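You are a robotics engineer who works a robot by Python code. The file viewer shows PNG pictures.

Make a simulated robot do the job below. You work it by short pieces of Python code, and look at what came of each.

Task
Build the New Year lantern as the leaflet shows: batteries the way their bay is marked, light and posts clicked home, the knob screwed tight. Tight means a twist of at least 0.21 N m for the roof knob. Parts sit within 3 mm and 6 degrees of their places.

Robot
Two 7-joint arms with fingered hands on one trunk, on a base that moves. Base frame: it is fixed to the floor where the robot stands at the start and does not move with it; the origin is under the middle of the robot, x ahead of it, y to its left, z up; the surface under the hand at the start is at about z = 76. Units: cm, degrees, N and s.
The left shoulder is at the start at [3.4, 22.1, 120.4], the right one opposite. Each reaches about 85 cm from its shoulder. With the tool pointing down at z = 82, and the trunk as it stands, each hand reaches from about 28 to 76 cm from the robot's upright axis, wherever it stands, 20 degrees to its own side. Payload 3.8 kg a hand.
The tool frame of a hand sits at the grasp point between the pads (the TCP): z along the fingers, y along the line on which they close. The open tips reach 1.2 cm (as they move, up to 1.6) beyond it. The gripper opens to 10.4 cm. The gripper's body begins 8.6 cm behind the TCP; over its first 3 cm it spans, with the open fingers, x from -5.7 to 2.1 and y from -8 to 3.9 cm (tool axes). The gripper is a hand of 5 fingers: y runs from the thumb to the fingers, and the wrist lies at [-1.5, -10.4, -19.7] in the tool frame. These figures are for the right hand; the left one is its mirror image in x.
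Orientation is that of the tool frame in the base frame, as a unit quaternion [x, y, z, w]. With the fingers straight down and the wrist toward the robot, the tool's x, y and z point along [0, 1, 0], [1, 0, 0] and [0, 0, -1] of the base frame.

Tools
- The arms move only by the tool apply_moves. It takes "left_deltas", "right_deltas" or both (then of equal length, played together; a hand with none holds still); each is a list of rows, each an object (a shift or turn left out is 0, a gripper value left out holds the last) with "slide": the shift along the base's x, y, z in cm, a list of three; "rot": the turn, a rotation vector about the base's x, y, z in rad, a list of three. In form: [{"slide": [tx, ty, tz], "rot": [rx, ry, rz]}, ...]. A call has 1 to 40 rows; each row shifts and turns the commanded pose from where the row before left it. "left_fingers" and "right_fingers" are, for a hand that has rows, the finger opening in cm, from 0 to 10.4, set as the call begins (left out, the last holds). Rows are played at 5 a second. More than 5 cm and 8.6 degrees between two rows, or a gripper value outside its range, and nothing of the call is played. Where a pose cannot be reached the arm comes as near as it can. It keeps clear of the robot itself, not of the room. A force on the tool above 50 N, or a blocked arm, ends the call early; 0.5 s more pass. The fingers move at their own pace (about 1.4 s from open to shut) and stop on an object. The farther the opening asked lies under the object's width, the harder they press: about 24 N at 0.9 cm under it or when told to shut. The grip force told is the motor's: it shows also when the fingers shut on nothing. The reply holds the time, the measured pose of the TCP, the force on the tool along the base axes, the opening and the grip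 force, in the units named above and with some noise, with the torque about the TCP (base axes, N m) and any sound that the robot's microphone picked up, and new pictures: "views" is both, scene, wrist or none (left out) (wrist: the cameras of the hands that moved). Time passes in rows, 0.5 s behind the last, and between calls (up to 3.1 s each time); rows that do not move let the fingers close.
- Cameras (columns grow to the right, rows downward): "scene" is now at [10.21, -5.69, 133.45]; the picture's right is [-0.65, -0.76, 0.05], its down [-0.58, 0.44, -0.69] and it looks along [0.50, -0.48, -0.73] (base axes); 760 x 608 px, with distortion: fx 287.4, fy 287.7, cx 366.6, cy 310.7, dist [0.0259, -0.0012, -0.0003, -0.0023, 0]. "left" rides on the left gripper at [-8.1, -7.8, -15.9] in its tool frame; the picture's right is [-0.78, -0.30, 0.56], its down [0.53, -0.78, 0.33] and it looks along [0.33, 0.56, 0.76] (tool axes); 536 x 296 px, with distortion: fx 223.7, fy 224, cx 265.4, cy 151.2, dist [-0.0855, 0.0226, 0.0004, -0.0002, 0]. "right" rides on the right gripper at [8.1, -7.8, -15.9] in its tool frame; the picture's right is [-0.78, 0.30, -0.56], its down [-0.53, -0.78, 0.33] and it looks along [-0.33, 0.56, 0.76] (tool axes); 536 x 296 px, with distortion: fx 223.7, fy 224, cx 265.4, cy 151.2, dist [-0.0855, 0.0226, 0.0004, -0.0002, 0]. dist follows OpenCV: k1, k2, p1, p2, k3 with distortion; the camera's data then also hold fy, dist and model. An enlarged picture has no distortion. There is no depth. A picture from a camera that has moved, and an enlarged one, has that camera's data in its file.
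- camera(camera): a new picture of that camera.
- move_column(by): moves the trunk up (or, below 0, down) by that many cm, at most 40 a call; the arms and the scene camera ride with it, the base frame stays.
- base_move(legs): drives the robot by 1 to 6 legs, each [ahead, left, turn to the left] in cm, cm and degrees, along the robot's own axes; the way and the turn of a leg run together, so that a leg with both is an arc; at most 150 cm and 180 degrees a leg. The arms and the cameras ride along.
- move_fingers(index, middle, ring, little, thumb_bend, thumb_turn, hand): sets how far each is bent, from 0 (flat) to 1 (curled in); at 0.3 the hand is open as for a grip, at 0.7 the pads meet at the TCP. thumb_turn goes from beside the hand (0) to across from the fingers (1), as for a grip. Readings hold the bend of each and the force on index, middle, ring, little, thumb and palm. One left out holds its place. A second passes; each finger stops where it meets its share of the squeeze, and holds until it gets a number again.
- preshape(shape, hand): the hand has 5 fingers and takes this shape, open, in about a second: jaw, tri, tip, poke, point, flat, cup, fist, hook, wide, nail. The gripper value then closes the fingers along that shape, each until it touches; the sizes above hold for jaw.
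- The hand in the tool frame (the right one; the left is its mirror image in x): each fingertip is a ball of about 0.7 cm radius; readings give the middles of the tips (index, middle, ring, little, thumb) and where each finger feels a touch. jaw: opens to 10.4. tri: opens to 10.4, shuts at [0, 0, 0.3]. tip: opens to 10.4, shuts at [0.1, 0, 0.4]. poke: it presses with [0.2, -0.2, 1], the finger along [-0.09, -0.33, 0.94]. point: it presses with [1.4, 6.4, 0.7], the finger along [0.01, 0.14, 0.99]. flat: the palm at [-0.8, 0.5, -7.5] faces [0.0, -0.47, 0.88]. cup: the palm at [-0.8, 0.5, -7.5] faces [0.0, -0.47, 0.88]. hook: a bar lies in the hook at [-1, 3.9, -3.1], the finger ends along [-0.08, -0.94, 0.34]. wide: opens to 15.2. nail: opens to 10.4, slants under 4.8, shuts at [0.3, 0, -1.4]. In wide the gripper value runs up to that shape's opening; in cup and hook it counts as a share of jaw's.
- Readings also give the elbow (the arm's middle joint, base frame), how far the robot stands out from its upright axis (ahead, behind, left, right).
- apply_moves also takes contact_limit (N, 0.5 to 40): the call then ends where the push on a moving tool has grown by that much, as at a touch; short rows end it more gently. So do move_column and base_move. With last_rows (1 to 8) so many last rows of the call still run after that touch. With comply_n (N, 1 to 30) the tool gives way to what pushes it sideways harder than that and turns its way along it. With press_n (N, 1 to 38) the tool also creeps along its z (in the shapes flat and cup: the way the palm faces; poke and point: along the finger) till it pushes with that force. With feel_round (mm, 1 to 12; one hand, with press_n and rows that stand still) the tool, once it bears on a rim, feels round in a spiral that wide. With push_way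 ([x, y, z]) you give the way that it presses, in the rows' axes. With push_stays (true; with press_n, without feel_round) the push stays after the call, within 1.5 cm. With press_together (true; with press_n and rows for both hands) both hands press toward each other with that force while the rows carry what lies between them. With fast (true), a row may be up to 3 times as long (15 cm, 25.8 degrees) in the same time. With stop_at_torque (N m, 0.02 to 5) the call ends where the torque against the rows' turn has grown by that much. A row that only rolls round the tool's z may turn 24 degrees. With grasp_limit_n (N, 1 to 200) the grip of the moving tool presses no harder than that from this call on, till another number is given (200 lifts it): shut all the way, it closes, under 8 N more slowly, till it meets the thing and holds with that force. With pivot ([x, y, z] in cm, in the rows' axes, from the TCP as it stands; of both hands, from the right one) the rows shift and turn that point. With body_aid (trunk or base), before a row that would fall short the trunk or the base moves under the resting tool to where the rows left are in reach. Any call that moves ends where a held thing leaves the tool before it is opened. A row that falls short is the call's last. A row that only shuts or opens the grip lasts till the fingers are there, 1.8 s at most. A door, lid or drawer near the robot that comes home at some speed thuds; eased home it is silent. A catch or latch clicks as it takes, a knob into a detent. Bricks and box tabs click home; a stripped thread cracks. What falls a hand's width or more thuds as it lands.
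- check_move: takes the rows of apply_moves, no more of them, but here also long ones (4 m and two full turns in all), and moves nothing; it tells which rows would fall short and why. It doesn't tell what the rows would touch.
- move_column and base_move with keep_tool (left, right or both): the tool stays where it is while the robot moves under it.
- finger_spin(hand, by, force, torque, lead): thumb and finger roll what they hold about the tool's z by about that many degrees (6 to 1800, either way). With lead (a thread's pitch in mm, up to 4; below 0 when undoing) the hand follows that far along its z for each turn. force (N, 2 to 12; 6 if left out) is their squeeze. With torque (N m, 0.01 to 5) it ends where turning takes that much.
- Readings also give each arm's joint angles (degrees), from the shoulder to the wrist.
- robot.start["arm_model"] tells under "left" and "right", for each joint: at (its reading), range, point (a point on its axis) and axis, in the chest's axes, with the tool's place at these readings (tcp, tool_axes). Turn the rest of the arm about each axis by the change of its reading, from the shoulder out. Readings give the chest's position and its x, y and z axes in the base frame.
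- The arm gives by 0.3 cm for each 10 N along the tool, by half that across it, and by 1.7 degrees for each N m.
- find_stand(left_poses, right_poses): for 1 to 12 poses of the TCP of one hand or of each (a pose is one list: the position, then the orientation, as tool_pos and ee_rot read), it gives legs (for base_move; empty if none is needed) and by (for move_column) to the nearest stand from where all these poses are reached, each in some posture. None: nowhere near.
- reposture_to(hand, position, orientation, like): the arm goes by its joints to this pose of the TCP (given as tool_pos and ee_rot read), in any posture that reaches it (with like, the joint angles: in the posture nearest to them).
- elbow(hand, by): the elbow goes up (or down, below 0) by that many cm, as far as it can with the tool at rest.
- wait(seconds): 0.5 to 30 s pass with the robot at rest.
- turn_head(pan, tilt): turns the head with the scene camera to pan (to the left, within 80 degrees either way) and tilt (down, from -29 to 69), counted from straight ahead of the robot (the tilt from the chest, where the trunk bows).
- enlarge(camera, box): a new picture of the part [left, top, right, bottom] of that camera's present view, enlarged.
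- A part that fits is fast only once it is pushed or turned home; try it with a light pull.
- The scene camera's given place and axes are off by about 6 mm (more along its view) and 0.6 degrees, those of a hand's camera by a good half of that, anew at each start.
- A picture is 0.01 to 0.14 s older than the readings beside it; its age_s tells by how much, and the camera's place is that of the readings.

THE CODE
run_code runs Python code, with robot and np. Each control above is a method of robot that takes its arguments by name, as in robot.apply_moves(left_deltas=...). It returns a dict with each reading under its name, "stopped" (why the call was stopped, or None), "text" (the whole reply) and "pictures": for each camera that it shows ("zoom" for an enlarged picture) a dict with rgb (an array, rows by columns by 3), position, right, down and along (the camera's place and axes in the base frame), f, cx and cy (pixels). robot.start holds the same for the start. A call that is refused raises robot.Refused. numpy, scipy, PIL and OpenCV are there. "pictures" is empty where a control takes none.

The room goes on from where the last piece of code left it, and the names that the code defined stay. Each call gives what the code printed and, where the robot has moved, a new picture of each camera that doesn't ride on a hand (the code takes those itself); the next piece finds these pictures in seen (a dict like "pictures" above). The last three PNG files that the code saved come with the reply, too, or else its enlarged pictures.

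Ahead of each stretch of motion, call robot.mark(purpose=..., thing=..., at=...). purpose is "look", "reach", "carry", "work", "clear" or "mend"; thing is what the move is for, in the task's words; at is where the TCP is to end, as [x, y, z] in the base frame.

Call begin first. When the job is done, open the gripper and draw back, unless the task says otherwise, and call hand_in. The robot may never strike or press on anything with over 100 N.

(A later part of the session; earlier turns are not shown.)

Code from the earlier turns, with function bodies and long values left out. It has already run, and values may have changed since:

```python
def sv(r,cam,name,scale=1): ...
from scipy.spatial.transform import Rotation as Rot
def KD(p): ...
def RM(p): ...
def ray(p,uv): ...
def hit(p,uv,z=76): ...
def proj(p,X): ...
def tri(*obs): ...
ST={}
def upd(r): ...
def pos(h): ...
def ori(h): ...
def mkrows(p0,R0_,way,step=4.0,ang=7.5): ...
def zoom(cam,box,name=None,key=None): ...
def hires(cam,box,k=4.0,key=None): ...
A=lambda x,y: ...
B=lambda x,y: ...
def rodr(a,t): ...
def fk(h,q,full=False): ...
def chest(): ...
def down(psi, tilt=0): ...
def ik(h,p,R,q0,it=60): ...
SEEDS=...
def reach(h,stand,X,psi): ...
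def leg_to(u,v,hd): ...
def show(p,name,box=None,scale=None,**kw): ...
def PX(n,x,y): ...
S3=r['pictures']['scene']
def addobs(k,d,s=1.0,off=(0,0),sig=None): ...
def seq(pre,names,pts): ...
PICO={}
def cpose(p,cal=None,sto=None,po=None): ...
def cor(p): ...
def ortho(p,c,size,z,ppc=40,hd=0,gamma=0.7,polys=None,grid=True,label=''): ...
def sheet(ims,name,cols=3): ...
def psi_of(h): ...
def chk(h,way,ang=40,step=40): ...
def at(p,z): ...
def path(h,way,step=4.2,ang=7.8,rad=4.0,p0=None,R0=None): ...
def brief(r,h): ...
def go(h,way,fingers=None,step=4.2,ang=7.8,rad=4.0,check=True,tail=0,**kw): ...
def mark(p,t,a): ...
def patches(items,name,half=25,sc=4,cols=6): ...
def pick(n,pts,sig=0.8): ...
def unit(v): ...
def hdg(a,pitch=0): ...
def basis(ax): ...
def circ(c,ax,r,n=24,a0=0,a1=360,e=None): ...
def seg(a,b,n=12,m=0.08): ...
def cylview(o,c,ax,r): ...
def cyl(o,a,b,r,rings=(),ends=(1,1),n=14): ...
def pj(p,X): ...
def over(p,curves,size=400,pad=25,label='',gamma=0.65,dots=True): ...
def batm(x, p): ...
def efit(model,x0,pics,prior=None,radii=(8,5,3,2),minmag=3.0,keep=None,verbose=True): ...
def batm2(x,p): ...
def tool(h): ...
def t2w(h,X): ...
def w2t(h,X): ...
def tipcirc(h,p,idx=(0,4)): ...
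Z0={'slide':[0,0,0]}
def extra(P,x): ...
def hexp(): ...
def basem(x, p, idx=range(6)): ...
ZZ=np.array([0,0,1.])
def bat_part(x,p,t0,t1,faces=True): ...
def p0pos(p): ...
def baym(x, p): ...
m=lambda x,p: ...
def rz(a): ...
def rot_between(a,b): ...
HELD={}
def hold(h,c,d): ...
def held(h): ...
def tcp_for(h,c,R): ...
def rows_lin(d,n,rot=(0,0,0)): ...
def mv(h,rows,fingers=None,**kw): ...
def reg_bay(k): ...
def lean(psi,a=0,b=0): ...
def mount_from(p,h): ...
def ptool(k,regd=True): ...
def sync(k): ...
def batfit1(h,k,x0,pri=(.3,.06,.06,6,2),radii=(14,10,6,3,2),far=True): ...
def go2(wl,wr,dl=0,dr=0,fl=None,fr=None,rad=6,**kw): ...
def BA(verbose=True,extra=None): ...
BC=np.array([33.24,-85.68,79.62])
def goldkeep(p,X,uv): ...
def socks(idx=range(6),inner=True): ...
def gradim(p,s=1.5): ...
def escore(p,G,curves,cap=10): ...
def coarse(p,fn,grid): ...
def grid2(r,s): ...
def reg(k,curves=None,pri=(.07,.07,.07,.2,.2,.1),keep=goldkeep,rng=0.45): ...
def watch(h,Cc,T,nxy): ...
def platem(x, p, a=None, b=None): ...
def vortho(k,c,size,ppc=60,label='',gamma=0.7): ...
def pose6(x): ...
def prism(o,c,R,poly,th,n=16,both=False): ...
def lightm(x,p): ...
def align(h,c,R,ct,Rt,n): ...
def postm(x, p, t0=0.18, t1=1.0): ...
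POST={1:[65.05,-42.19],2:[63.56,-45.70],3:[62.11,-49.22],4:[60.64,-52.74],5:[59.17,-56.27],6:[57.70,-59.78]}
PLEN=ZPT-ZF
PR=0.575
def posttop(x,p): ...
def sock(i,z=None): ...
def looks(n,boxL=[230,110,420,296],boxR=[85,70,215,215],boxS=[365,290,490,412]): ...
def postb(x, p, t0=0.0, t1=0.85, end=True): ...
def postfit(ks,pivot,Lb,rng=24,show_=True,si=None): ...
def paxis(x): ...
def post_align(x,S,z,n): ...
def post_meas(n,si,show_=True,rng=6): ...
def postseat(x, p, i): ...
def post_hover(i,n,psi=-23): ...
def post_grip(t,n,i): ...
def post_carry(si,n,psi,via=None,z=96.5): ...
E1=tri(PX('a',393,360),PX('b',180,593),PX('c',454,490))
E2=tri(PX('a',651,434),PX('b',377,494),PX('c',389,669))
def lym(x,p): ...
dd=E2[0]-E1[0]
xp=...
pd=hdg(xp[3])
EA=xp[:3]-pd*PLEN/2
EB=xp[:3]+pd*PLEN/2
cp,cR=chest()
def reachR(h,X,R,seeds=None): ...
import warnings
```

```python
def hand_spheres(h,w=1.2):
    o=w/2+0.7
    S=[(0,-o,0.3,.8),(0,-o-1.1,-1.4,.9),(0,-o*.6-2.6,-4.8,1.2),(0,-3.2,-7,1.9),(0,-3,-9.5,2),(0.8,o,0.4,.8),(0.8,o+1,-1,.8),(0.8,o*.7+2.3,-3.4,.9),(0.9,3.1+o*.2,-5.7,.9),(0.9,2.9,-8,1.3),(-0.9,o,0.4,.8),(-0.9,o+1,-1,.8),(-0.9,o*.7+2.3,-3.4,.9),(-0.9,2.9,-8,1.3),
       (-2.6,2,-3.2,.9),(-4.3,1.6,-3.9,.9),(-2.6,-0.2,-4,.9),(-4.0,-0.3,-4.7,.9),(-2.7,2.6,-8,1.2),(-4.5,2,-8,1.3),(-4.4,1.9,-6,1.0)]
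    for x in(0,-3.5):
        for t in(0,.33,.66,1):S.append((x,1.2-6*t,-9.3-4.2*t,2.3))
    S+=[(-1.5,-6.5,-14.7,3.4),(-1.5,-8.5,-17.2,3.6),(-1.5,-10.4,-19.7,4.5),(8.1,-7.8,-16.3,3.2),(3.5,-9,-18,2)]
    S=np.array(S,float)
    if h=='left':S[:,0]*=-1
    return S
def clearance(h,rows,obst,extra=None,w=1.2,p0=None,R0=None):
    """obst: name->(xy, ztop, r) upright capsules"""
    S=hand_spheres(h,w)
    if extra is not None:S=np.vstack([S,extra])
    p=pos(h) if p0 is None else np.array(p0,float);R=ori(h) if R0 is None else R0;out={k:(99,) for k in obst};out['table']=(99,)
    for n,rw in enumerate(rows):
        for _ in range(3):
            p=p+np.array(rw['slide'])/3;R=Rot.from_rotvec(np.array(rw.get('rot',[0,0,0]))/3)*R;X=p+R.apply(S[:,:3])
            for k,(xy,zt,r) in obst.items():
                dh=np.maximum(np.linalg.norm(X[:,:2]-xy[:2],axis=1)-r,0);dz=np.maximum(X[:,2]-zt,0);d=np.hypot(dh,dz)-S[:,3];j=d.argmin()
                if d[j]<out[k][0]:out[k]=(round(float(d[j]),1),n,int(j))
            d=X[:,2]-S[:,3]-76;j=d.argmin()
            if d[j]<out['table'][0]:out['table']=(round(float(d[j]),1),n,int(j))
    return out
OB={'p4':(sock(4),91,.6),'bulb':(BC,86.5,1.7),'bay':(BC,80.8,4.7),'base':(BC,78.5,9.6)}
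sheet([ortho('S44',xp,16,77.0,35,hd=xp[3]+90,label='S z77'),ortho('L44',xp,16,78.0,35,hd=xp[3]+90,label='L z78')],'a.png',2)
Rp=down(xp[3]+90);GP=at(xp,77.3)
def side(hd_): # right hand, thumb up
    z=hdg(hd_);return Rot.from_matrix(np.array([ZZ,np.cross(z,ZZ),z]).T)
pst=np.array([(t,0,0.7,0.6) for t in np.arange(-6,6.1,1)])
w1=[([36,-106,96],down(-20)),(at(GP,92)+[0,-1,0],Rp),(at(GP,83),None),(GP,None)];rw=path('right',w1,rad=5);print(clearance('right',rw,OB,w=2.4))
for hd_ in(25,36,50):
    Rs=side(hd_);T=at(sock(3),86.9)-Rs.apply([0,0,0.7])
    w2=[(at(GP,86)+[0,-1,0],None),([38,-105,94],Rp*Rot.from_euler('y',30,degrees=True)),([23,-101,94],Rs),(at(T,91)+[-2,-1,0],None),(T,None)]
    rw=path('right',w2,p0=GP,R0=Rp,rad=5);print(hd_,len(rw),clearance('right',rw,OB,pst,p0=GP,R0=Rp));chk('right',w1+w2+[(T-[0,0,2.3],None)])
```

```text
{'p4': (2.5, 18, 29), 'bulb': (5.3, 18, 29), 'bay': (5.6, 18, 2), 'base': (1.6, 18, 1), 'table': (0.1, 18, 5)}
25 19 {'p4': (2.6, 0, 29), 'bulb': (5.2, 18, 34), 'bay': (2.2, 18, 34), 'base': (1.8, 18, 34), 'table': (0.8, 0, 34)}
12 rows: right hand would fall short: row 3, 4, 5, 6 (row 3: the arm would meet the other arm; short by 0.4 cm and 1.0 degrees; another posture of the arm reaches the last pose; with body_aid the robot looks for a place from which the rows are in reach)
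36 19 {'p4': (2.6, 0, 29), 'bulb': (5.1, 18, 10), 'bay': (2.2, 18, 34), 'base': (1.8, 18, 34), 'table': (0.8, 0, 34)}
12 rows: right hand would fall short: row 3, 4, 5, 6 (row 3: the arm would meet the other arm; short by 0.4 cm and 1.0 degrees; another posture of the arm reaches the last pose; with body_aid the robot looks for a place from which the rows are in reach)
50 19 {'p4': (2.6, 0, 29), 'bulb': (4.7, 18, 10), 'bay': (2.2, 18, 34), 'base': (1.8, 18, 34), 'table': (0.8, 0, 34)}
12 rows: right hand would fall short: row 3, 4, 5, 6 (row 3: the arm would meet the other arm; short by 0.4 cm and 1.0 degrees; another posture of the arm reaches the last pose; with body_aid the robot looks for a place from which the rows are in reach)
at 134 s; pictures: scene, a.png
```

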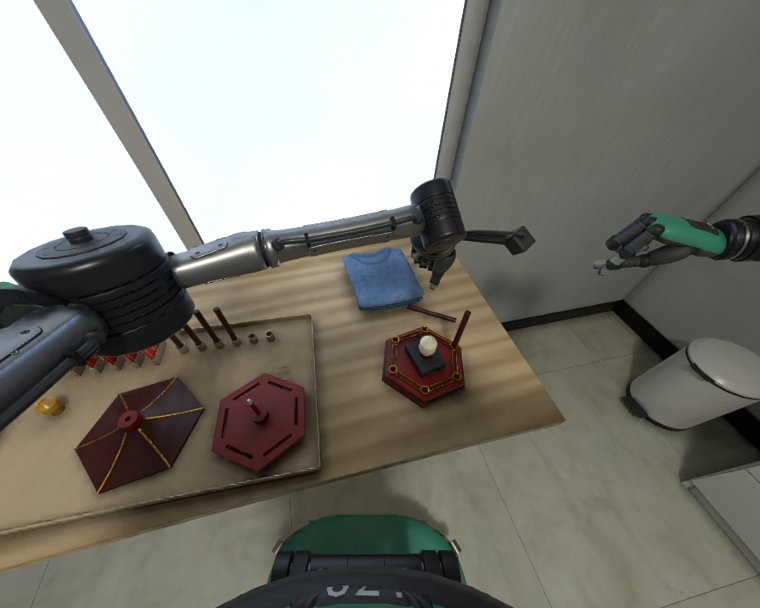

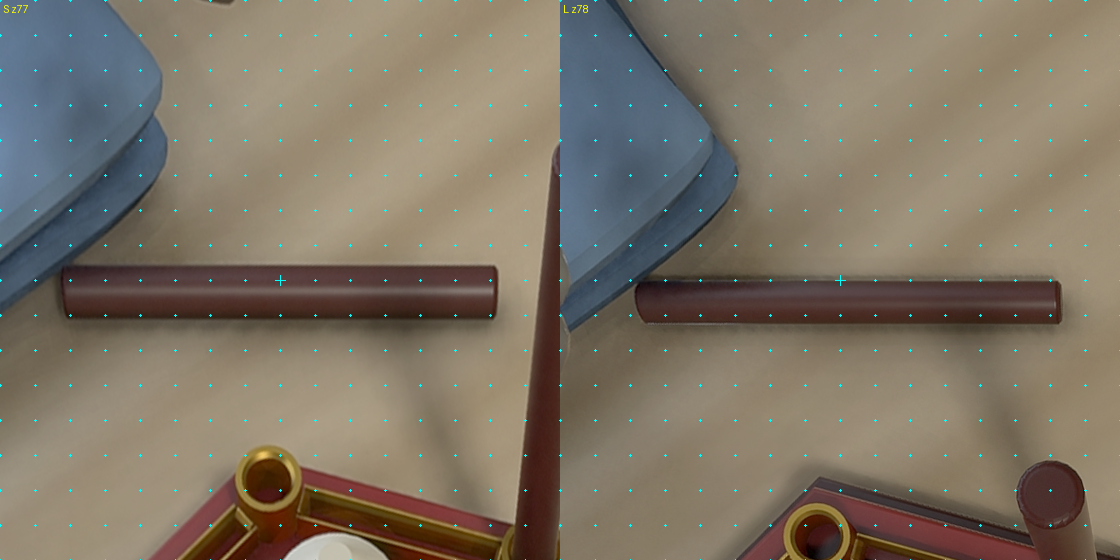

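```python
GP=at(xp[:3]-0.6*pd,77.3)
mark('mend','fallen post',GP)
r=upd(robot.preshape(shape='tri',hand='right'))
r=go2([(at(pos('left'),96)+[3,5,0],None),(at(POST[4],95.5),down(-23)),(at(POST[4],90.6),None)],[([36,-106,96],down(-20)),(at(GP,92)+[0,-1,0],Rp),(at(GP,80.5),None)],dr=3,fl=2.8,fr=2.6,rad=5,grasp_limit_n=8)
q=hires('right',[120,90,330,296],5,'R45');sync('R45');c=cor('R45');print(ST['right_fingertips'])
lyx=lambda x,p:cyl(p['position'],x[:3]-hdg(x[3])*(PLEN/2-0.06),x[:3],PR,ends=(1,0),n=24)
g=coarse(c,lambda g:lyx(xp+[g[0],g[1],0,0],c),grid2(0.45,0.05))
x=efit(lyx,xp+[g[0],g[1],0,0],[c],prior=[.3,.3,.02,1],radii=(5,3,2));print(w2t('right',x[:3]),psi_of('right'))
show(c,'a.png',lines=[pj(c,v) for v in tipcirc('right',c,(0,1,4))+lyx(x,c)],scale=0.8)
Rs=side(36);T=at(sock(3),87.5)-Rs.apply([0,0,0.7])
w2=[(at(GP,86)+[0,-1,0],None),([38,-105,94],Rp*Rot.from_euler('y',30,degrees=True)),([23,-101,94],Rs),(at(T,91)+[-2,-1,0],None),(T,None)]
chk('right',[(GP,None)]+w2+[(T-[0,0,2.3],None)])
```

```text
t 140.2 left pos [ 60.55 -52.55  90.56] psi -23.0 z [-0.01  0.   -1.  ] F [0.4, 0.4, -0.4] T [0.03, -0.01, -0.04] w 2.56 gf 0.0 ff [0.0, 0.1, 0.1, 0.0, 0.0, 0.0] | stopped: None
t 140.2 right pos [ 43.83 -96.38  80.32] psi -54.1 z [ 0. -0. -1.] F [0.5, -0.1, 0.2] T [-0.03, -0.02, 0.01] w 2.66 gf 0.1 ff [0.1, 0.0, 0.0, 0.1, 0.0, 0.0] | stopped: None
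[[0.87, 2.06, 0.35], [-0.92, 2.03, 0.34], [-2.49, -0.66, -5.51], [-3.61, -0.83, -6.07], [-0.01, -2.14, 0.32]]
fit 43.26 -96.71 76.59 -144.48 | sd 0.01 0.02 0.02 0.22 | med px 0.04 n 59
[-0.82 -0.01  3.9 ] -54.27846238324611
a.png box [0, 0, 1138, 1087] scale 0.800
8 rows: every row is in reach
at 140 s; pictures: scene, a.png
```

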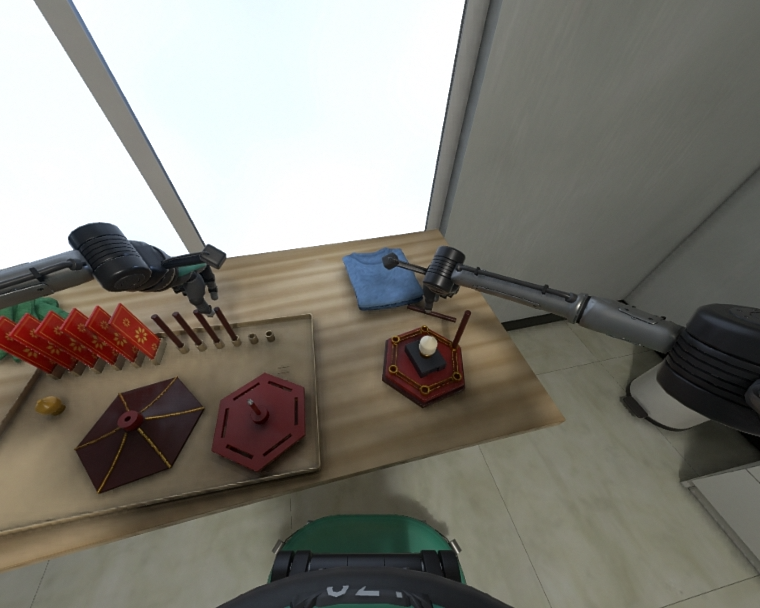

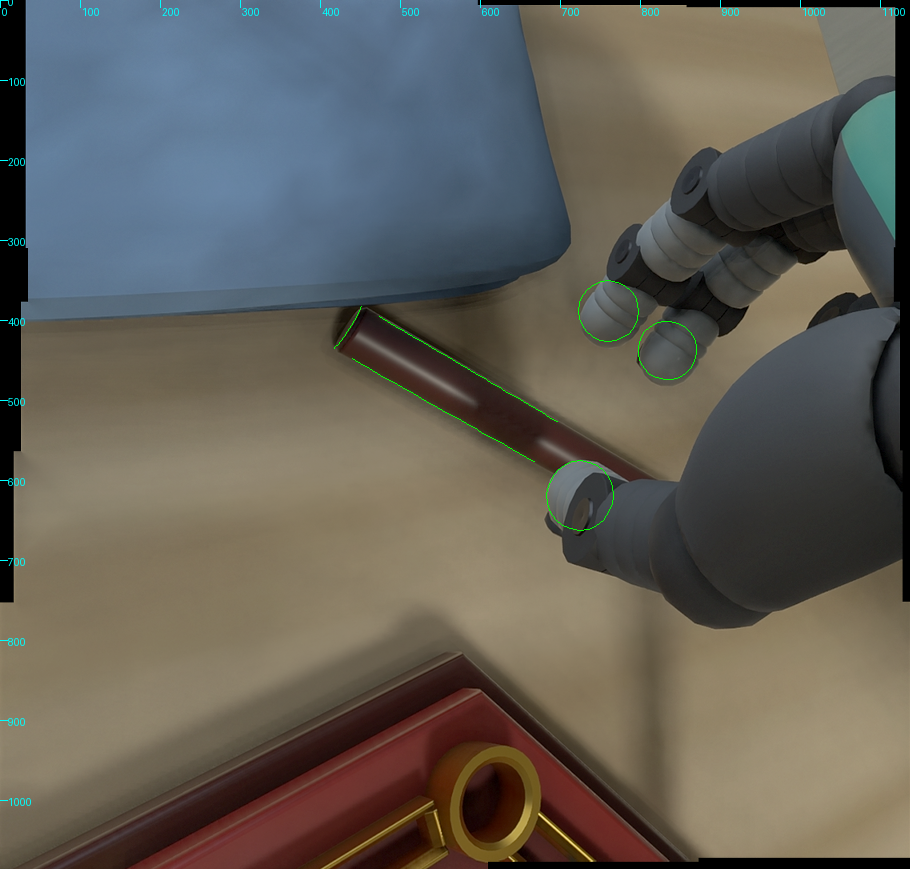

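```python
r=mv('right',rows_lin([-0.08,-0.05,-2.3],2))
r=mv('right',rows_lin([0,0,-1.2],6),contact_limit=2.5);print(ST['right_touch'])
r=mv('right',[Z0]*4,fingers=0,grasp_limit_n=8,press_n=2.5);print(ST['right_touch'],ST['right_fingertips'])
q=hires('right',[120,90,330,296],5,'R46');sync('R46');c=cor('R46')
g=coarse(c,lambda g:lyx(xp+[g[0],g[1],0,0],c),grid2(0.45,0.05))
x=efit(lyx,xp+[g[0],g[1],0,0],[c],prior=[.3,.3,.02,4],radii=(10,5,3,2));print(w2t('right',x[:3]),psi_of('right'))
over(c,tipcirc('right',c,(0,1,4))+lyx(x,c),700,dots=False).save('a.png')
```

```text
t 141.0 right pos [ 43.68 -96.37  78.07] psi -54.1 z [ 0. -0. -1.] F [0.1, -0.4, -0.1] T [0.01, -0.01, 0.04] w 2.66 gf 0.2 ff [0.1, 0.1, 0.0, 0.0, 0.0, 0.0] | stopped: None
t 142.9 right pos [ 43.98 -96.3   77.2 ] psi -54.1 z [ 0. -0. -1.] F [-1.5, -0.6, 0.6] T [0.06, -0.01, -0.01] w 2.67 gf 0.0 ff [0.0, 0.0, 0.0, 0.0, 0.7, 0.1] | stopped: stopped in row 6 (right hand): the force on the tool changed by as much as was asked; the commanded pose now lies on the row's line, as far along as the tool got
   > stopped in row 6 (right hand): the force on the tool changed by as much as was asked; the commanded pose now lies on the row's line, as far along as the tool got
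[None, None, None, None, [0.34, -2.5, 1.24]]
t 144.8 right pos [ 43.93 -96.29  77.21] psi -54.1 z [ 0. -0. -1.] F [-0.5, -0.4, 3.3] T [-0.02, 0.04, -0.03] w 0.66 gf 8.4 ff [3.5, 4.3, 0.0, 0.0, 8.5, 0.1] | stopped: None
[[0.98, 0.48, 0.48], [-0.79, 0.45, 0.57], None, None, [0.03, -0.75, 0.62]] [[0.85, 0.89, 0.42], [-0.82, 1.01, 0.35], [-2.47, -0.7, -6.2], [-3.62, -0.75, -6.83], [0.01, -1.34, 0.29]]
fit 43.13 -96.69 76.59 -144.29 | sd 0.01 0.02 0.02 0.24 | med px 0.20 n 55
[-0.81 -0.22  0.68] -54.21016204782708
at 145 s; pictures: scene, a.png
```

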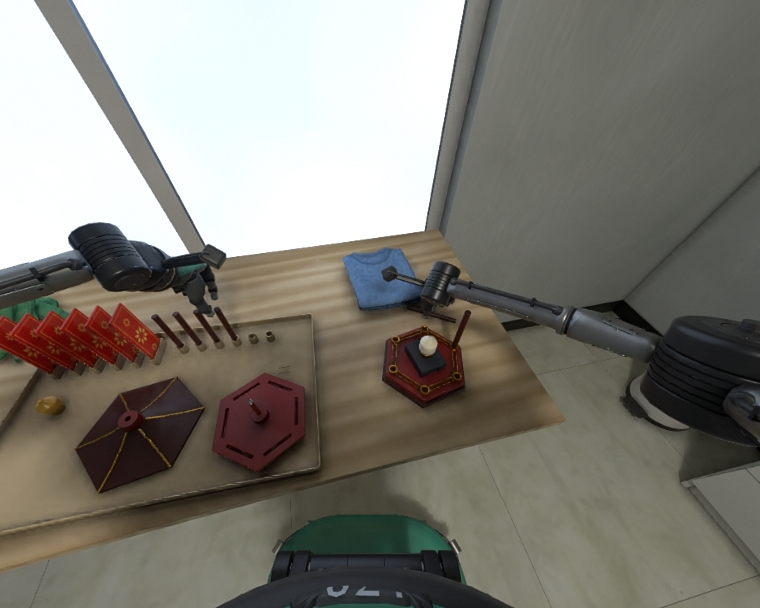

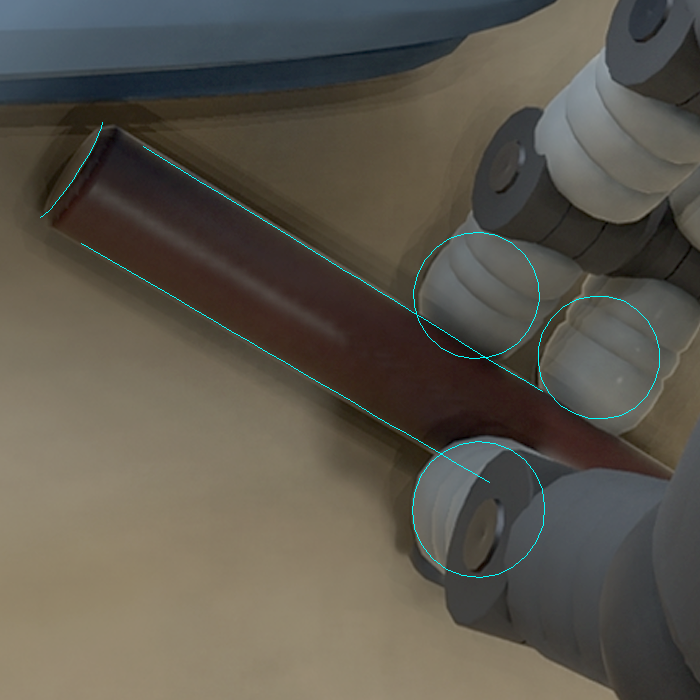

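```python
r=mv('right',rows_lin([-0.2,-0.15,1.4],2)+[Z0]);print(ST['right_touch'],ST['right_fingertips'])
hires('right',[170,120,290,230],5,'R47');sync('R47');c1=cor('R47');i1=over(c1,tipcirc('right',c1,(0,1,4))+[np.array([t2w('right',[5.4,-0.2,0.68]),t2w('right',[-1,-0.2,0.68])])],600,dots=False)
r=upd(robot.wait(seconds=2.5));brief(r,'right');print(ST['right_touch'],ST['right_fingertips'])
hires('right',[170,120,290,230],5,'R48');sync('R48');c2=cor('R48');i2=over(c2,tipcirc('right',c2,(0,1,4))+[np.array([t2w('right',[5.4,-0.2,0.68]),t2w('right',[-1,-0.2,0.68])])],600,dots=False)
sheet([i1,i2],'a.png',2)
```

```text
t 145.6 right pos [ 43.65 -96.29  78.45] psi -54.1 z [ 0. -0. -1.] F [0.4, -0.4, 0.3] T [0.01, 0.0, -0.02] w 0.62 gf 7.8 ff [3.1, 3.6, 0.0, 0.0, 6.6, 0.1] | stopped: None
[[0.86, 0.48, 0.54], [-0.85, 0.43, 0.6], None, None, [0.02, -0.74, 0.48]] [[0.85, 0.89, 0.42], [-0.82, 1.01, 0.35], [-2.53, -0.44, -6.51], [-3.65, -0.55, -7.01], [0.01, -1.34, 0.29]]
t 148.1 right pos [ 43.67 -96.32  78.44] psi -54.1 z [ 0. -0. -1.] F [0.1, -0.4, 0.4] T [0.02, -0.04, 0.03] w 0.64 gf 7.6 ff [3.4, 3.1, 0.1, 0.0, 6.7, 0.1] | stopped: None
[[0.84, 0.38, 0.52], [-0.99, 0.41, 0.51], None, None, [0.11, -0.87, 0.47]] [[0.85, 0.89, 0.42], [-0.96, 0.86, 0.41], [-2.53, -0.44, -6.51], [-3.61, -0.61, -7.07], [0.14, -1.36, 0.33]]
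at 148 s; pictures: scene, a.png
```

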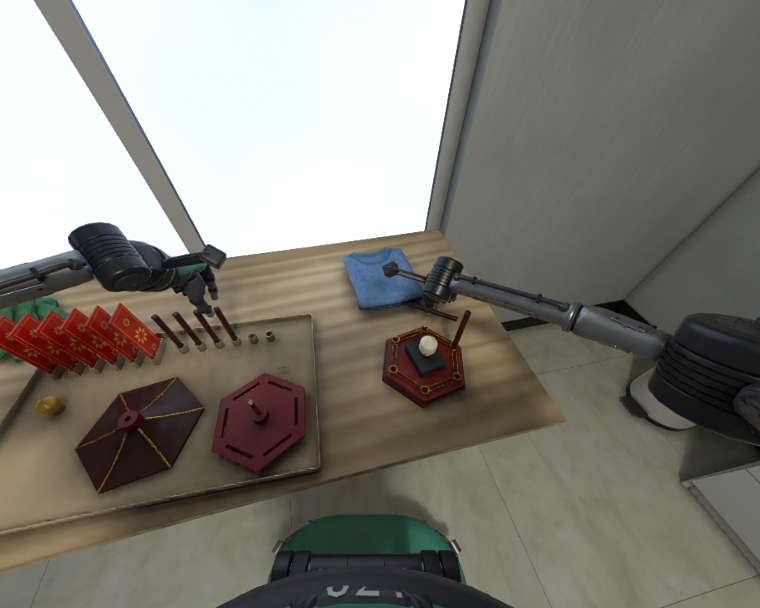

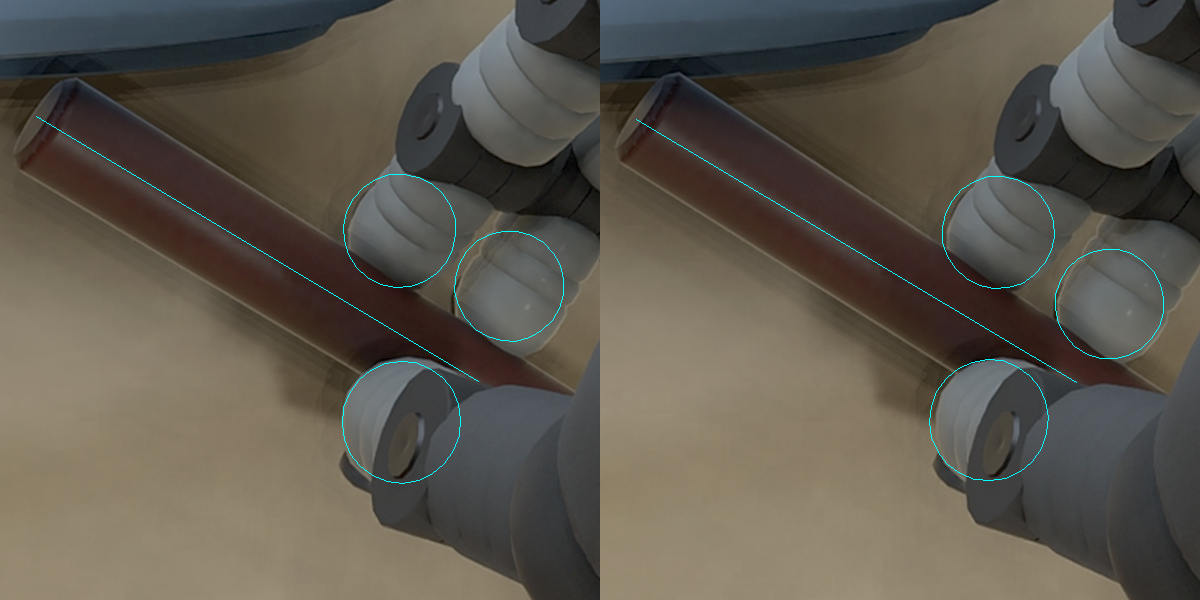

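```python
HELD['right']=(np.array([-7.25,-0.25,0.68]),np.array([1.,0,0]))
Rs=side(36);T=tcp_for('right',at(sock(3),81.2),Rs)
w2=[(at(pos('right'),86)+[0,-1,0],None),([38,-103.5,94],Rp*Rot.from_euler('y',30,degrees=True)),([25,-99,94],Rs),(at(T,92)+[-1.5,-1,0],None),(T,None)]
pst=np.array([(t,-0.25,0.7,0.6) for t in np.arange(-7,5.1,1)]);print(clearance('right',path('right',w2,step=3.5,ang=6.5,rad=5),OB,pst))
mark('mend','fallen post',T-[0,0,2.7])
r=go('right',w2,step=3.5,ang=6.5,rad=5);print(ST['right_touch'],ST['right_joint angles'],ST['right_elbow'])
hires('right',[60,0,400,296],5,'R49');hires('scene',[365,300,500,420],6,'S49');reg('S49');reg('R49')
b,d=held('right');x0=np.r_[b,np.degrees(np.arctan(d[:2]/d[2]))]
for k,n in(('R49','a.png'),('S49','b.png')):c=cor(k);show(c,n,lines=[pj(c,v) for v in postb(x0,c,0,1)+socks(inner=False)],scale=0.6 if k[0]=='R' else 1.2)
```

```text
{'p4': (3.3, 0, 29), 'bulb': (5.1, 21, 10), 'bay': (2.3, 21, 34), 'base': (2.3, 21, 34), 'table': (1.7, 0, 34)}
t 153.0 right pos [ 25.8  -89.08  88.62] psi -54.2 z [ 0.81  0.58 -0.  ] F [-1.1, -0.7, -0.3] T [0.01, 0.01, -0.04] w 0.68 gf 7.9 ff [2.9, 3.7, 0.1, 0.0, 6.6, 0.0] | stopped: None
[[0.93, 0.46, 0.45], [-0.87, 0.47, 0.53], None, None, [0.04, -0.74, 0.49]] [-6.6, 69.0, -39.9, 109.7, 60.7, 36.5, 76.7] [-21.51, -93.72, 108.02]
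S49 reg fit 0.02 0.03 0.03 0.14 -0.03 -0.09 | sd 0.06 0.06 0.05 0.07 0.06 0.06 | med px 0.24 n 171
R49 reg fit -0.04 0.03 -0.02 0.36 -0.11 -0.07 | sd 0.06 0.06 0.05 0.04 0.03 0.04 | med px 0.26 n 108
a.png box [0, 0, 1860, 1601] scale 0.600
b.png box [0, 0, 808, 720] scale 1.200
at 153 s; pictures: scene, a.png, b.png
```

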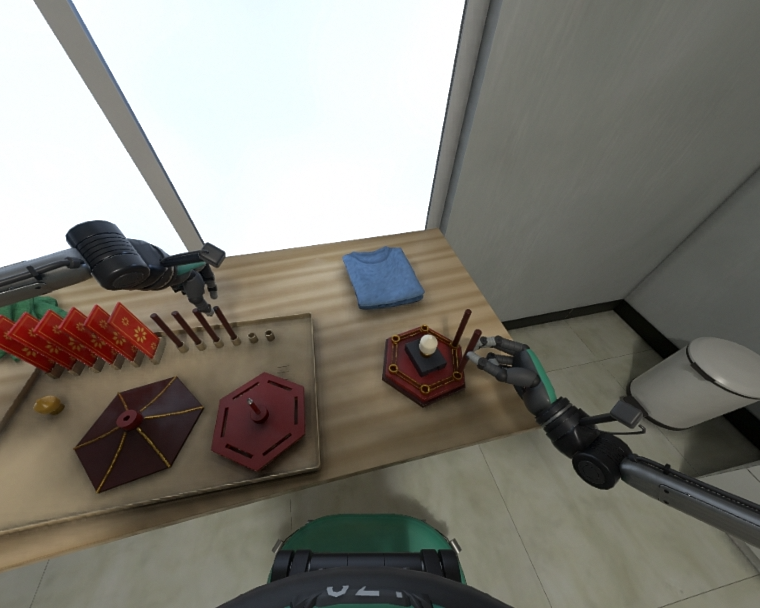

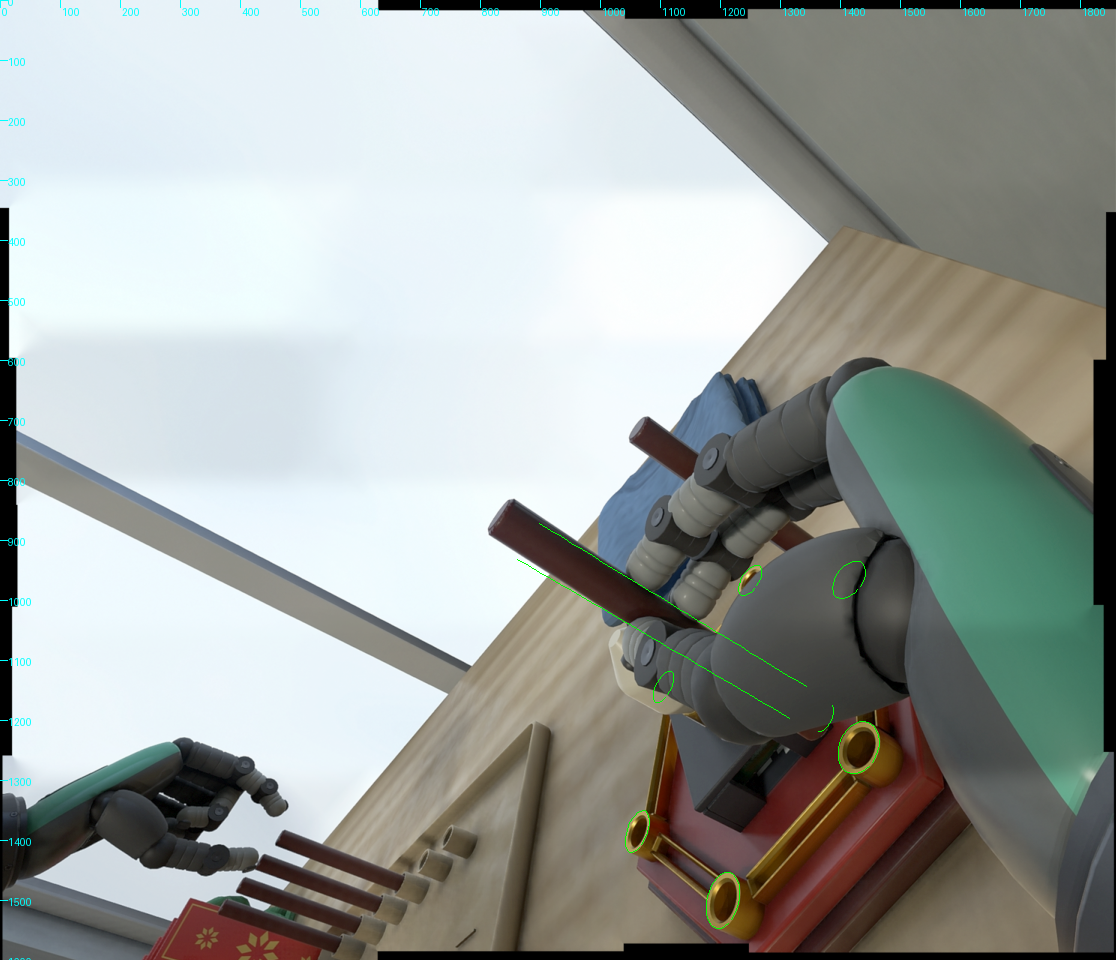

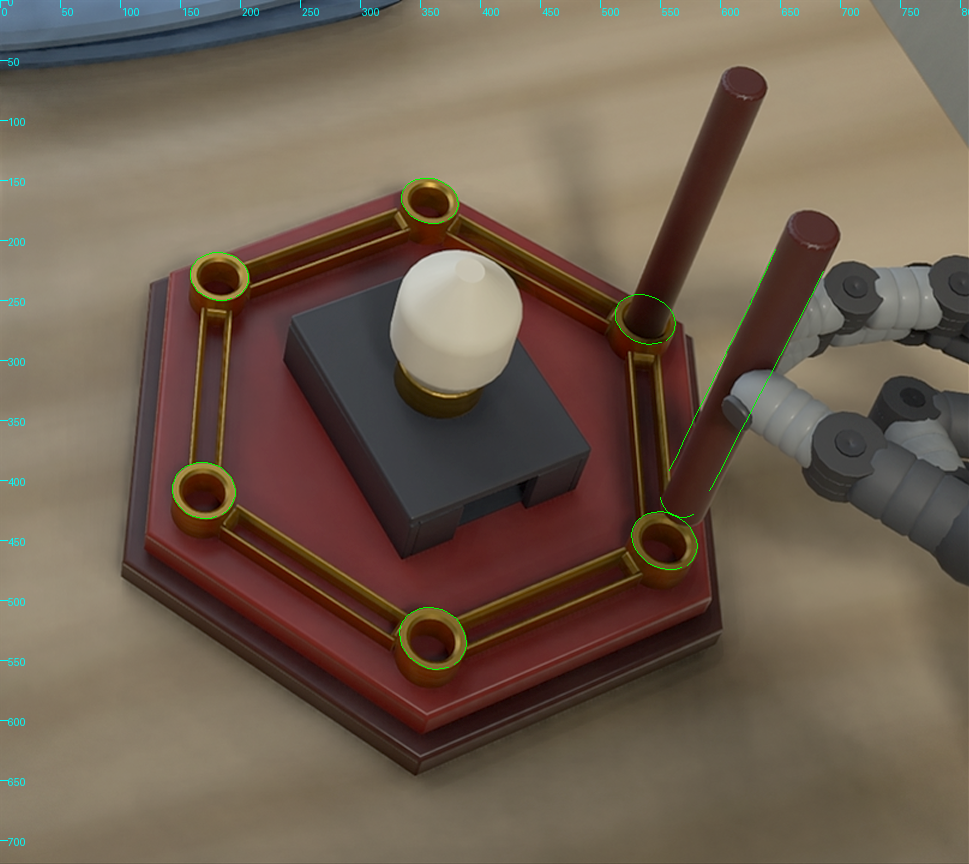

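```python
def post_side(x,p):
    d=paxis(x);a=np.array(x[:3]);o=p['position'];top=a+d*PLEN;e1,e2,al=cylview(o,a,d,PR)
    if p['cam']=='scene': out=cyl(o,a+d*8.5,top-0.2*d,PR,ends=(0,0),n=14)+cyl(o,a+0.2*d,a+d*5,PR,ends=(0,0),n=14)+[circ(top,d,0.47,20,0,342)]
    else: out=cyl(o,a+d*8.8,top-0.2*d,PR,ends=(0,0),n=16)+[circ(top,d,0.48,10,110,250,(e1,e2))]
    out.append(circ(a+0.04*d,d,PR-0.04,10,-al+25,al-25,(e1,e2)));return out
def side_fit(ks,x0,rng=0.5):
    ps=[cor(k) for k in ks];Gs=[gradim(p) for p in ps];best=(-1,);mid=x0[:3]+paxis(x0)*7.2
    for g in grid2(4,0.7):
        for dz in(-0.2,0,0.2):
            t=x0[3:]+g;x=np.r_[mid-paxis(np.r_[0,0,0,t])*7.2+dz*ZZ,t];s=sum(escore(p,G,post_side(x,p)) for p,G in zip(ps,Gs))
            if s>best[0]:best=(s,x)
    x=efit(post_side,best[1],ps,prior=[.5,.5,.3,3,3],radii=(8,5,3,2))
    sheet([over(p,post_side(x,p)+socks([3]),600,pad=30) for p in ps],'a.png',2)
    hold('right',x[:3],paxis(x));print('bottom-socket',x[:3]-sock(3),'tilt',x[3:],'in tool',*HELD['right']);return x
x=side_fit(['R49','S49'],x0)
```

```text
fit 26.24 -88.36 81.39 1.26 -1.29 | sd 0.02 0.03 0.01 0.13 0.16 | med px 0.62 n 134
bottom-socket [ 0.03 -0.04  1.77] tilt [ 1.26 -1.29] in tool [-7.24 -0.5   0.62] [1.   0.04 0.  ]
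at 153 s; pictures: a.png
```

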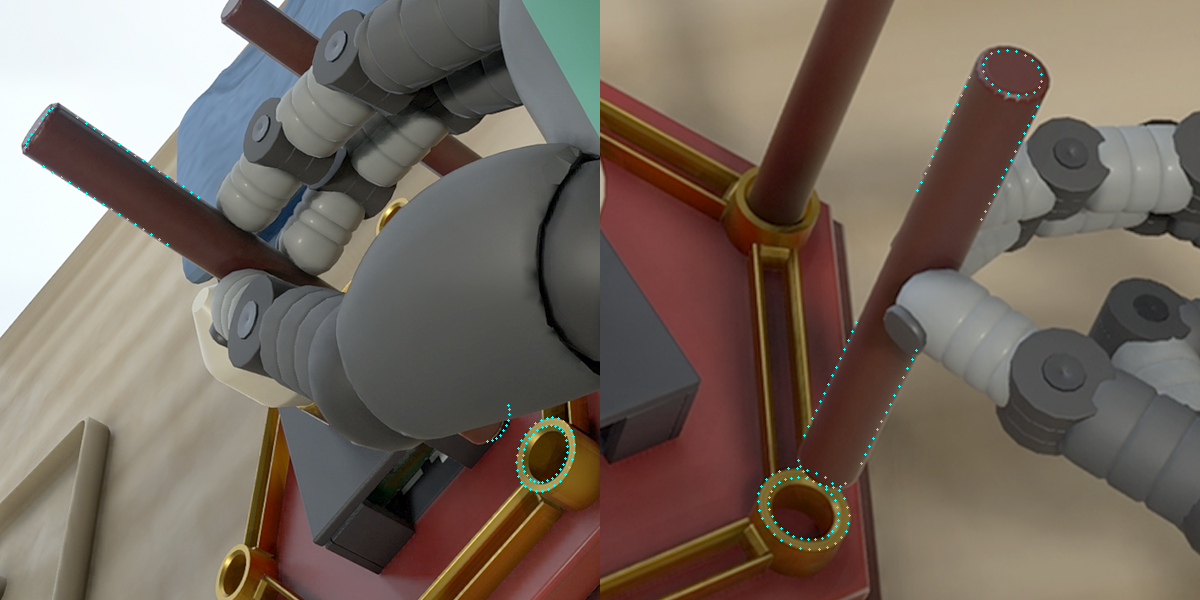

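```python
D=rot_between(paxis(x),ZZ)
rows=align('right',np.array(x[:3]),Rot.identity(),at(sock(3),80.2),D,3)+rows_lin(-1.65*ZZ,6)
r=mv('right',rows,contact_limit=4);print(held('right')[0]-sock(3),ST['right_touch'])
hires('right',[150,100,360,296],5,'R50');hires('scene',[365,300,500,420],6,'S50');reg('S50');reg('R50')
b,d=held('right');x=side_fit(['R50','S50'],np.r_[b,0,0])
```

```text
t 155.2 right pos [ 25.64 -88.74  86.64] psi -54.1 z [0.81 0.59 0.  ] F [-0.6, -0.2, 0.1] T [-0.01, 0.0, 0.01] w 0.46 gf 8.3 ff [0.1, 0.1, 0.0, 0.1, 0.0, 0.0] | stopped: stopped in row 8 (right hand): the force on the tool changed by as much as was asked; the commanded pose now lies on the row's line, as far along as the tool got
   > heard: thud
   > stopped in row 8 (right hand): the force on the tool changed by as much as was asked; the commanded pose now lies on the row's line, as far along as the tool got
[-0.22  0.18 -0.23] [[0.93, 0.46, 0.45], [-0.87, 0.47, 0.53], None, None, [0.04, -0.74, 0.49]]
S50 reg fit 0.02 0.03 0.04 0.14 -0.03 -0.09 | sd 0.06 0.06 0.05 0.07 0.06 0.06 | med px 0.13 n 172
R50 reg fit 0.01 -0.00 -0.03 0.17 -0.00 -0.01 | sd 0.06 0.06 0.06 0.04 0.03 0.05 | med px 0.25 n 81
fit 26.22 -88.22 79.43 -0.17 -0.15 | sd 0.04 0.04 0.04 0.36 0.26 | med px 0.98 n 51
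bottom-socket [-0.    0.1  -0.19] tilt [-0.17 -0.15] in tool [-7.2  -0.57  0.68] [ 1.    0.03 -0.  ]
at 156 s; pictures: scene, a.png
```

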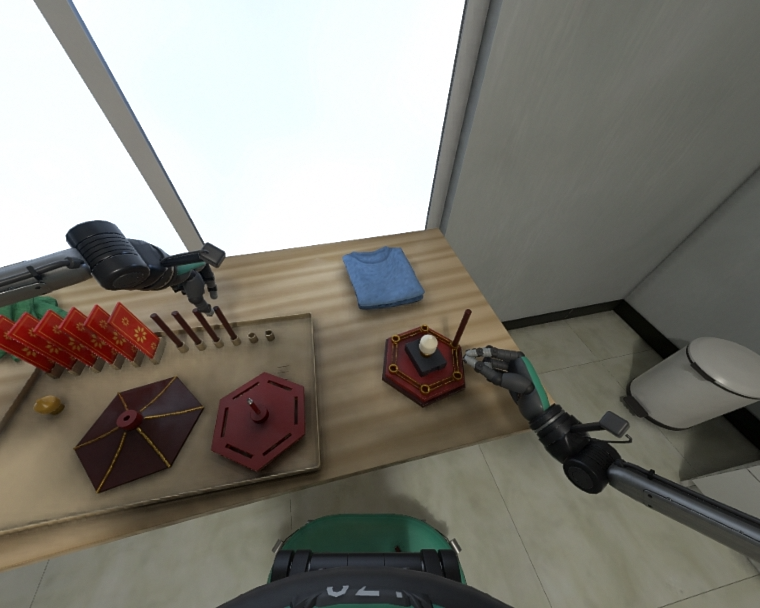

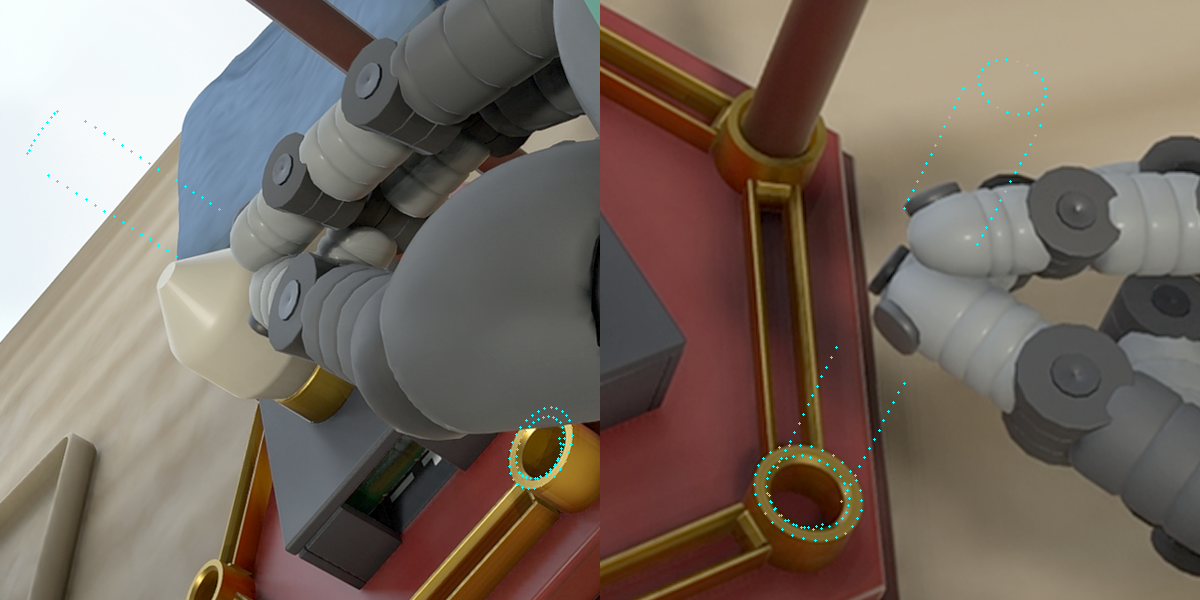

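```python
p=hires('scene',[250,440,560,608],5,'S51');show(p,'a.png')
p=hires('scene',[0,200,760,608],2,'S52');show(p,'b.png')
q=hires('right',[0,0,536,296],2,'R52');show(q,'c.png')
```

```text
a.png box [0, 0, 1532, 822] scale 0.783
b.png box [0, 0, 1483, 804] scale 0.809
c.png box [0, 0, 1170, 641] scale 1.026
at 156 s; pictures: a.png, b.png, c.png
```

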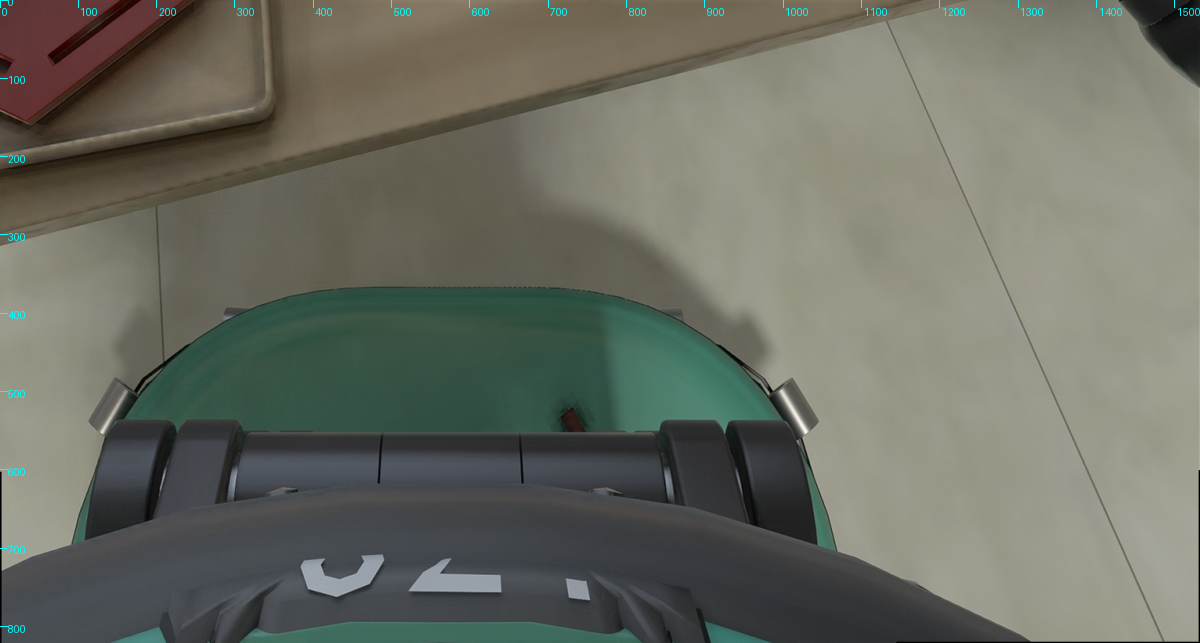

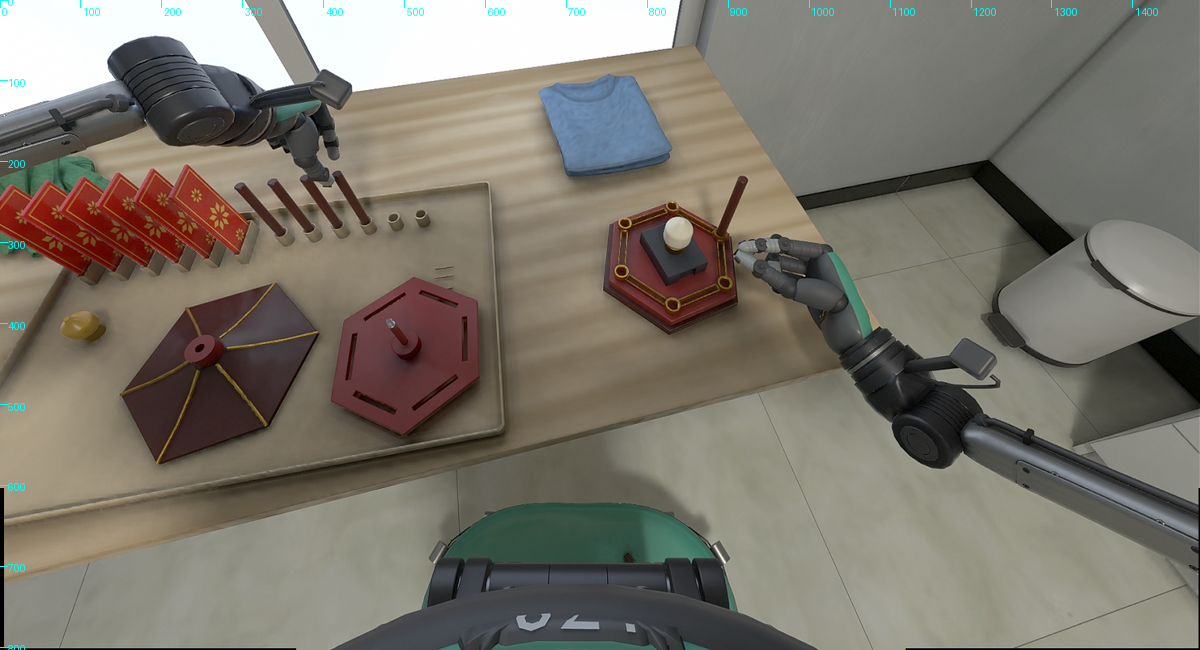

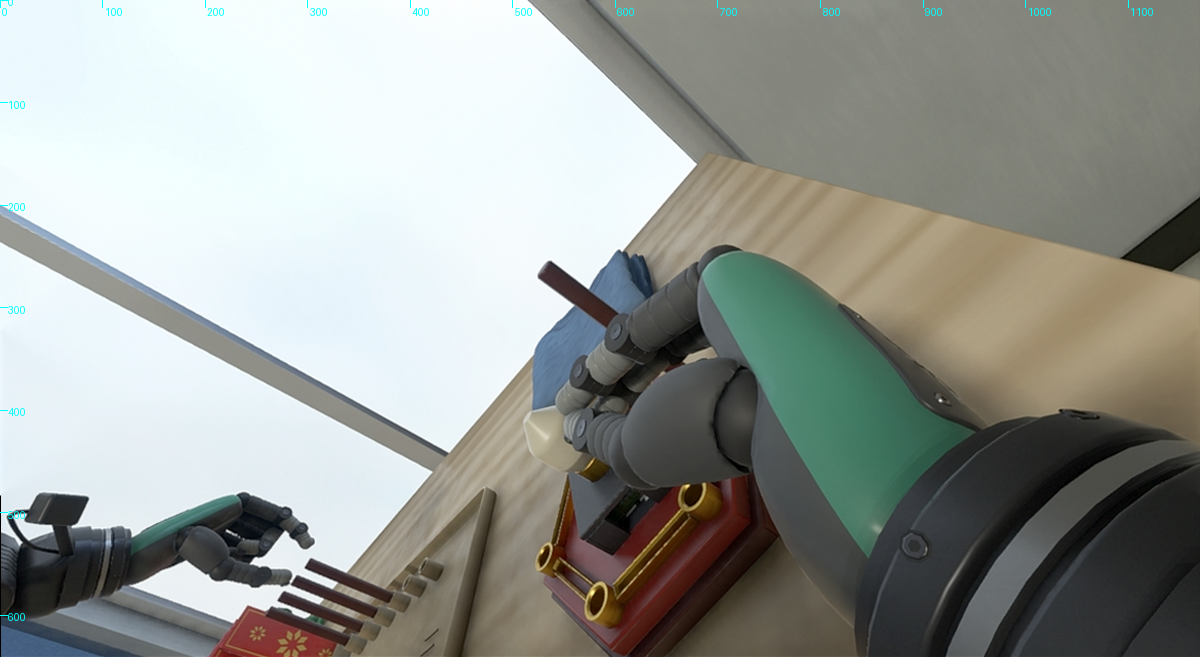

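```python
cp,cR=chest();RH=np.degrees(np.arctan2(cR[1,0],cR[0,0]));RO=np.r_[cp[:2]+0.5*hdg(RH)[:2],0];print(RO,RH)
def w2r(X): return rz(-RH).apply(np.array(X,float)-RO)
def r2w(X): return rz(RH).apply(np.array(X,float))+RO
c=cor('S51');uv=PX('a',569,408)[1];uv2=PX('a',575,431)[1]
for z in(20,25,30,35,40):print(z,w2r(hit(c,uv,z)),w2r(hit(c,uv2,z)))
for nm,xy_ in(('front',(500,288)),('bar',(500,433)),('barR',(785,421)),('barL',(150,421))):print(nm,[w2r(hit(c,PX('a',*xy_)[1],z)).round(1) for z in(20,30,50,65,75)])
c4=cor('L4');print(w2r(c4['position']))
show(c4,'b.png',[700,0,1600,720])
L=[]
for z in(20,25,30):
    L.append(pj(c4,np.array([hit(c,uv,z)])))
print(L)
print([w2r(hit(S3,uv_,76)) for uv_ in[(100,540),(330,483),(564,422)]])
```

```text
[  1.3  -50.86   0.  ] -32.28153028005233
20 [15.93 -9.05 20.  ] [14.54 -9.42 20.  ]
25 [15.81 -8.66 25.  ] [14.48 -9.01 25.  ]
30 [15.69 -8.26 30.  ] [14.42 -8.6  30.  ]
35 [15.57 -7.87 35.  ] [14.37 -8.19 35.  ]
40 [15.45 -7.47 40.  ] [14.31 -7.77 40.  ]
front [array([23.6, -3.9, 20. ]), array([22.7, -3.6, 30. ]), array([20.9, -2.9, 50. ]), array([19.5, -2.4, 65. ]), array([18.6, -2.1, 75. ])]
bar [array([14.4, -3.6, 20. ]), array([14.3, -3.3, 30. ]), array([14.1, -2.7, 50. ]), array([13.9, -2.2, 65. ]), array([13.8, -1.9, 75. ])]
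barR [array([ 15.1, -25.7,  20. ]), array([ 15. , -23.5,  30. ]), array([ 14.6, -18.9,  50. ]), array([ 14.4, -15.5,  65. ]), array([ 14.2, -13.3,  75. ])]
barL [array([15.2, 23.5, 20. ]), array([15. , 21.4, 30. ]), array([14.7, 17.2, 50. ]), array([14.4, 14.1, 65. ]), array([14.2, 12. , 75. ])]
[ 11.27  63.11 103.53]
b.png box [700, 0, 1600, 720] scale 1.333
[array([[965.2 , 400.37]]), array([[951.29, 377.21]]), array([[936.2 , 352.07]])]
[array([14.56, 40.35, 76.  ]), array([21.51,  6.23, 76.  ]), array([ 31.9 , -38.36,  76.  ])]
at 156 s; pictures: b.png
```

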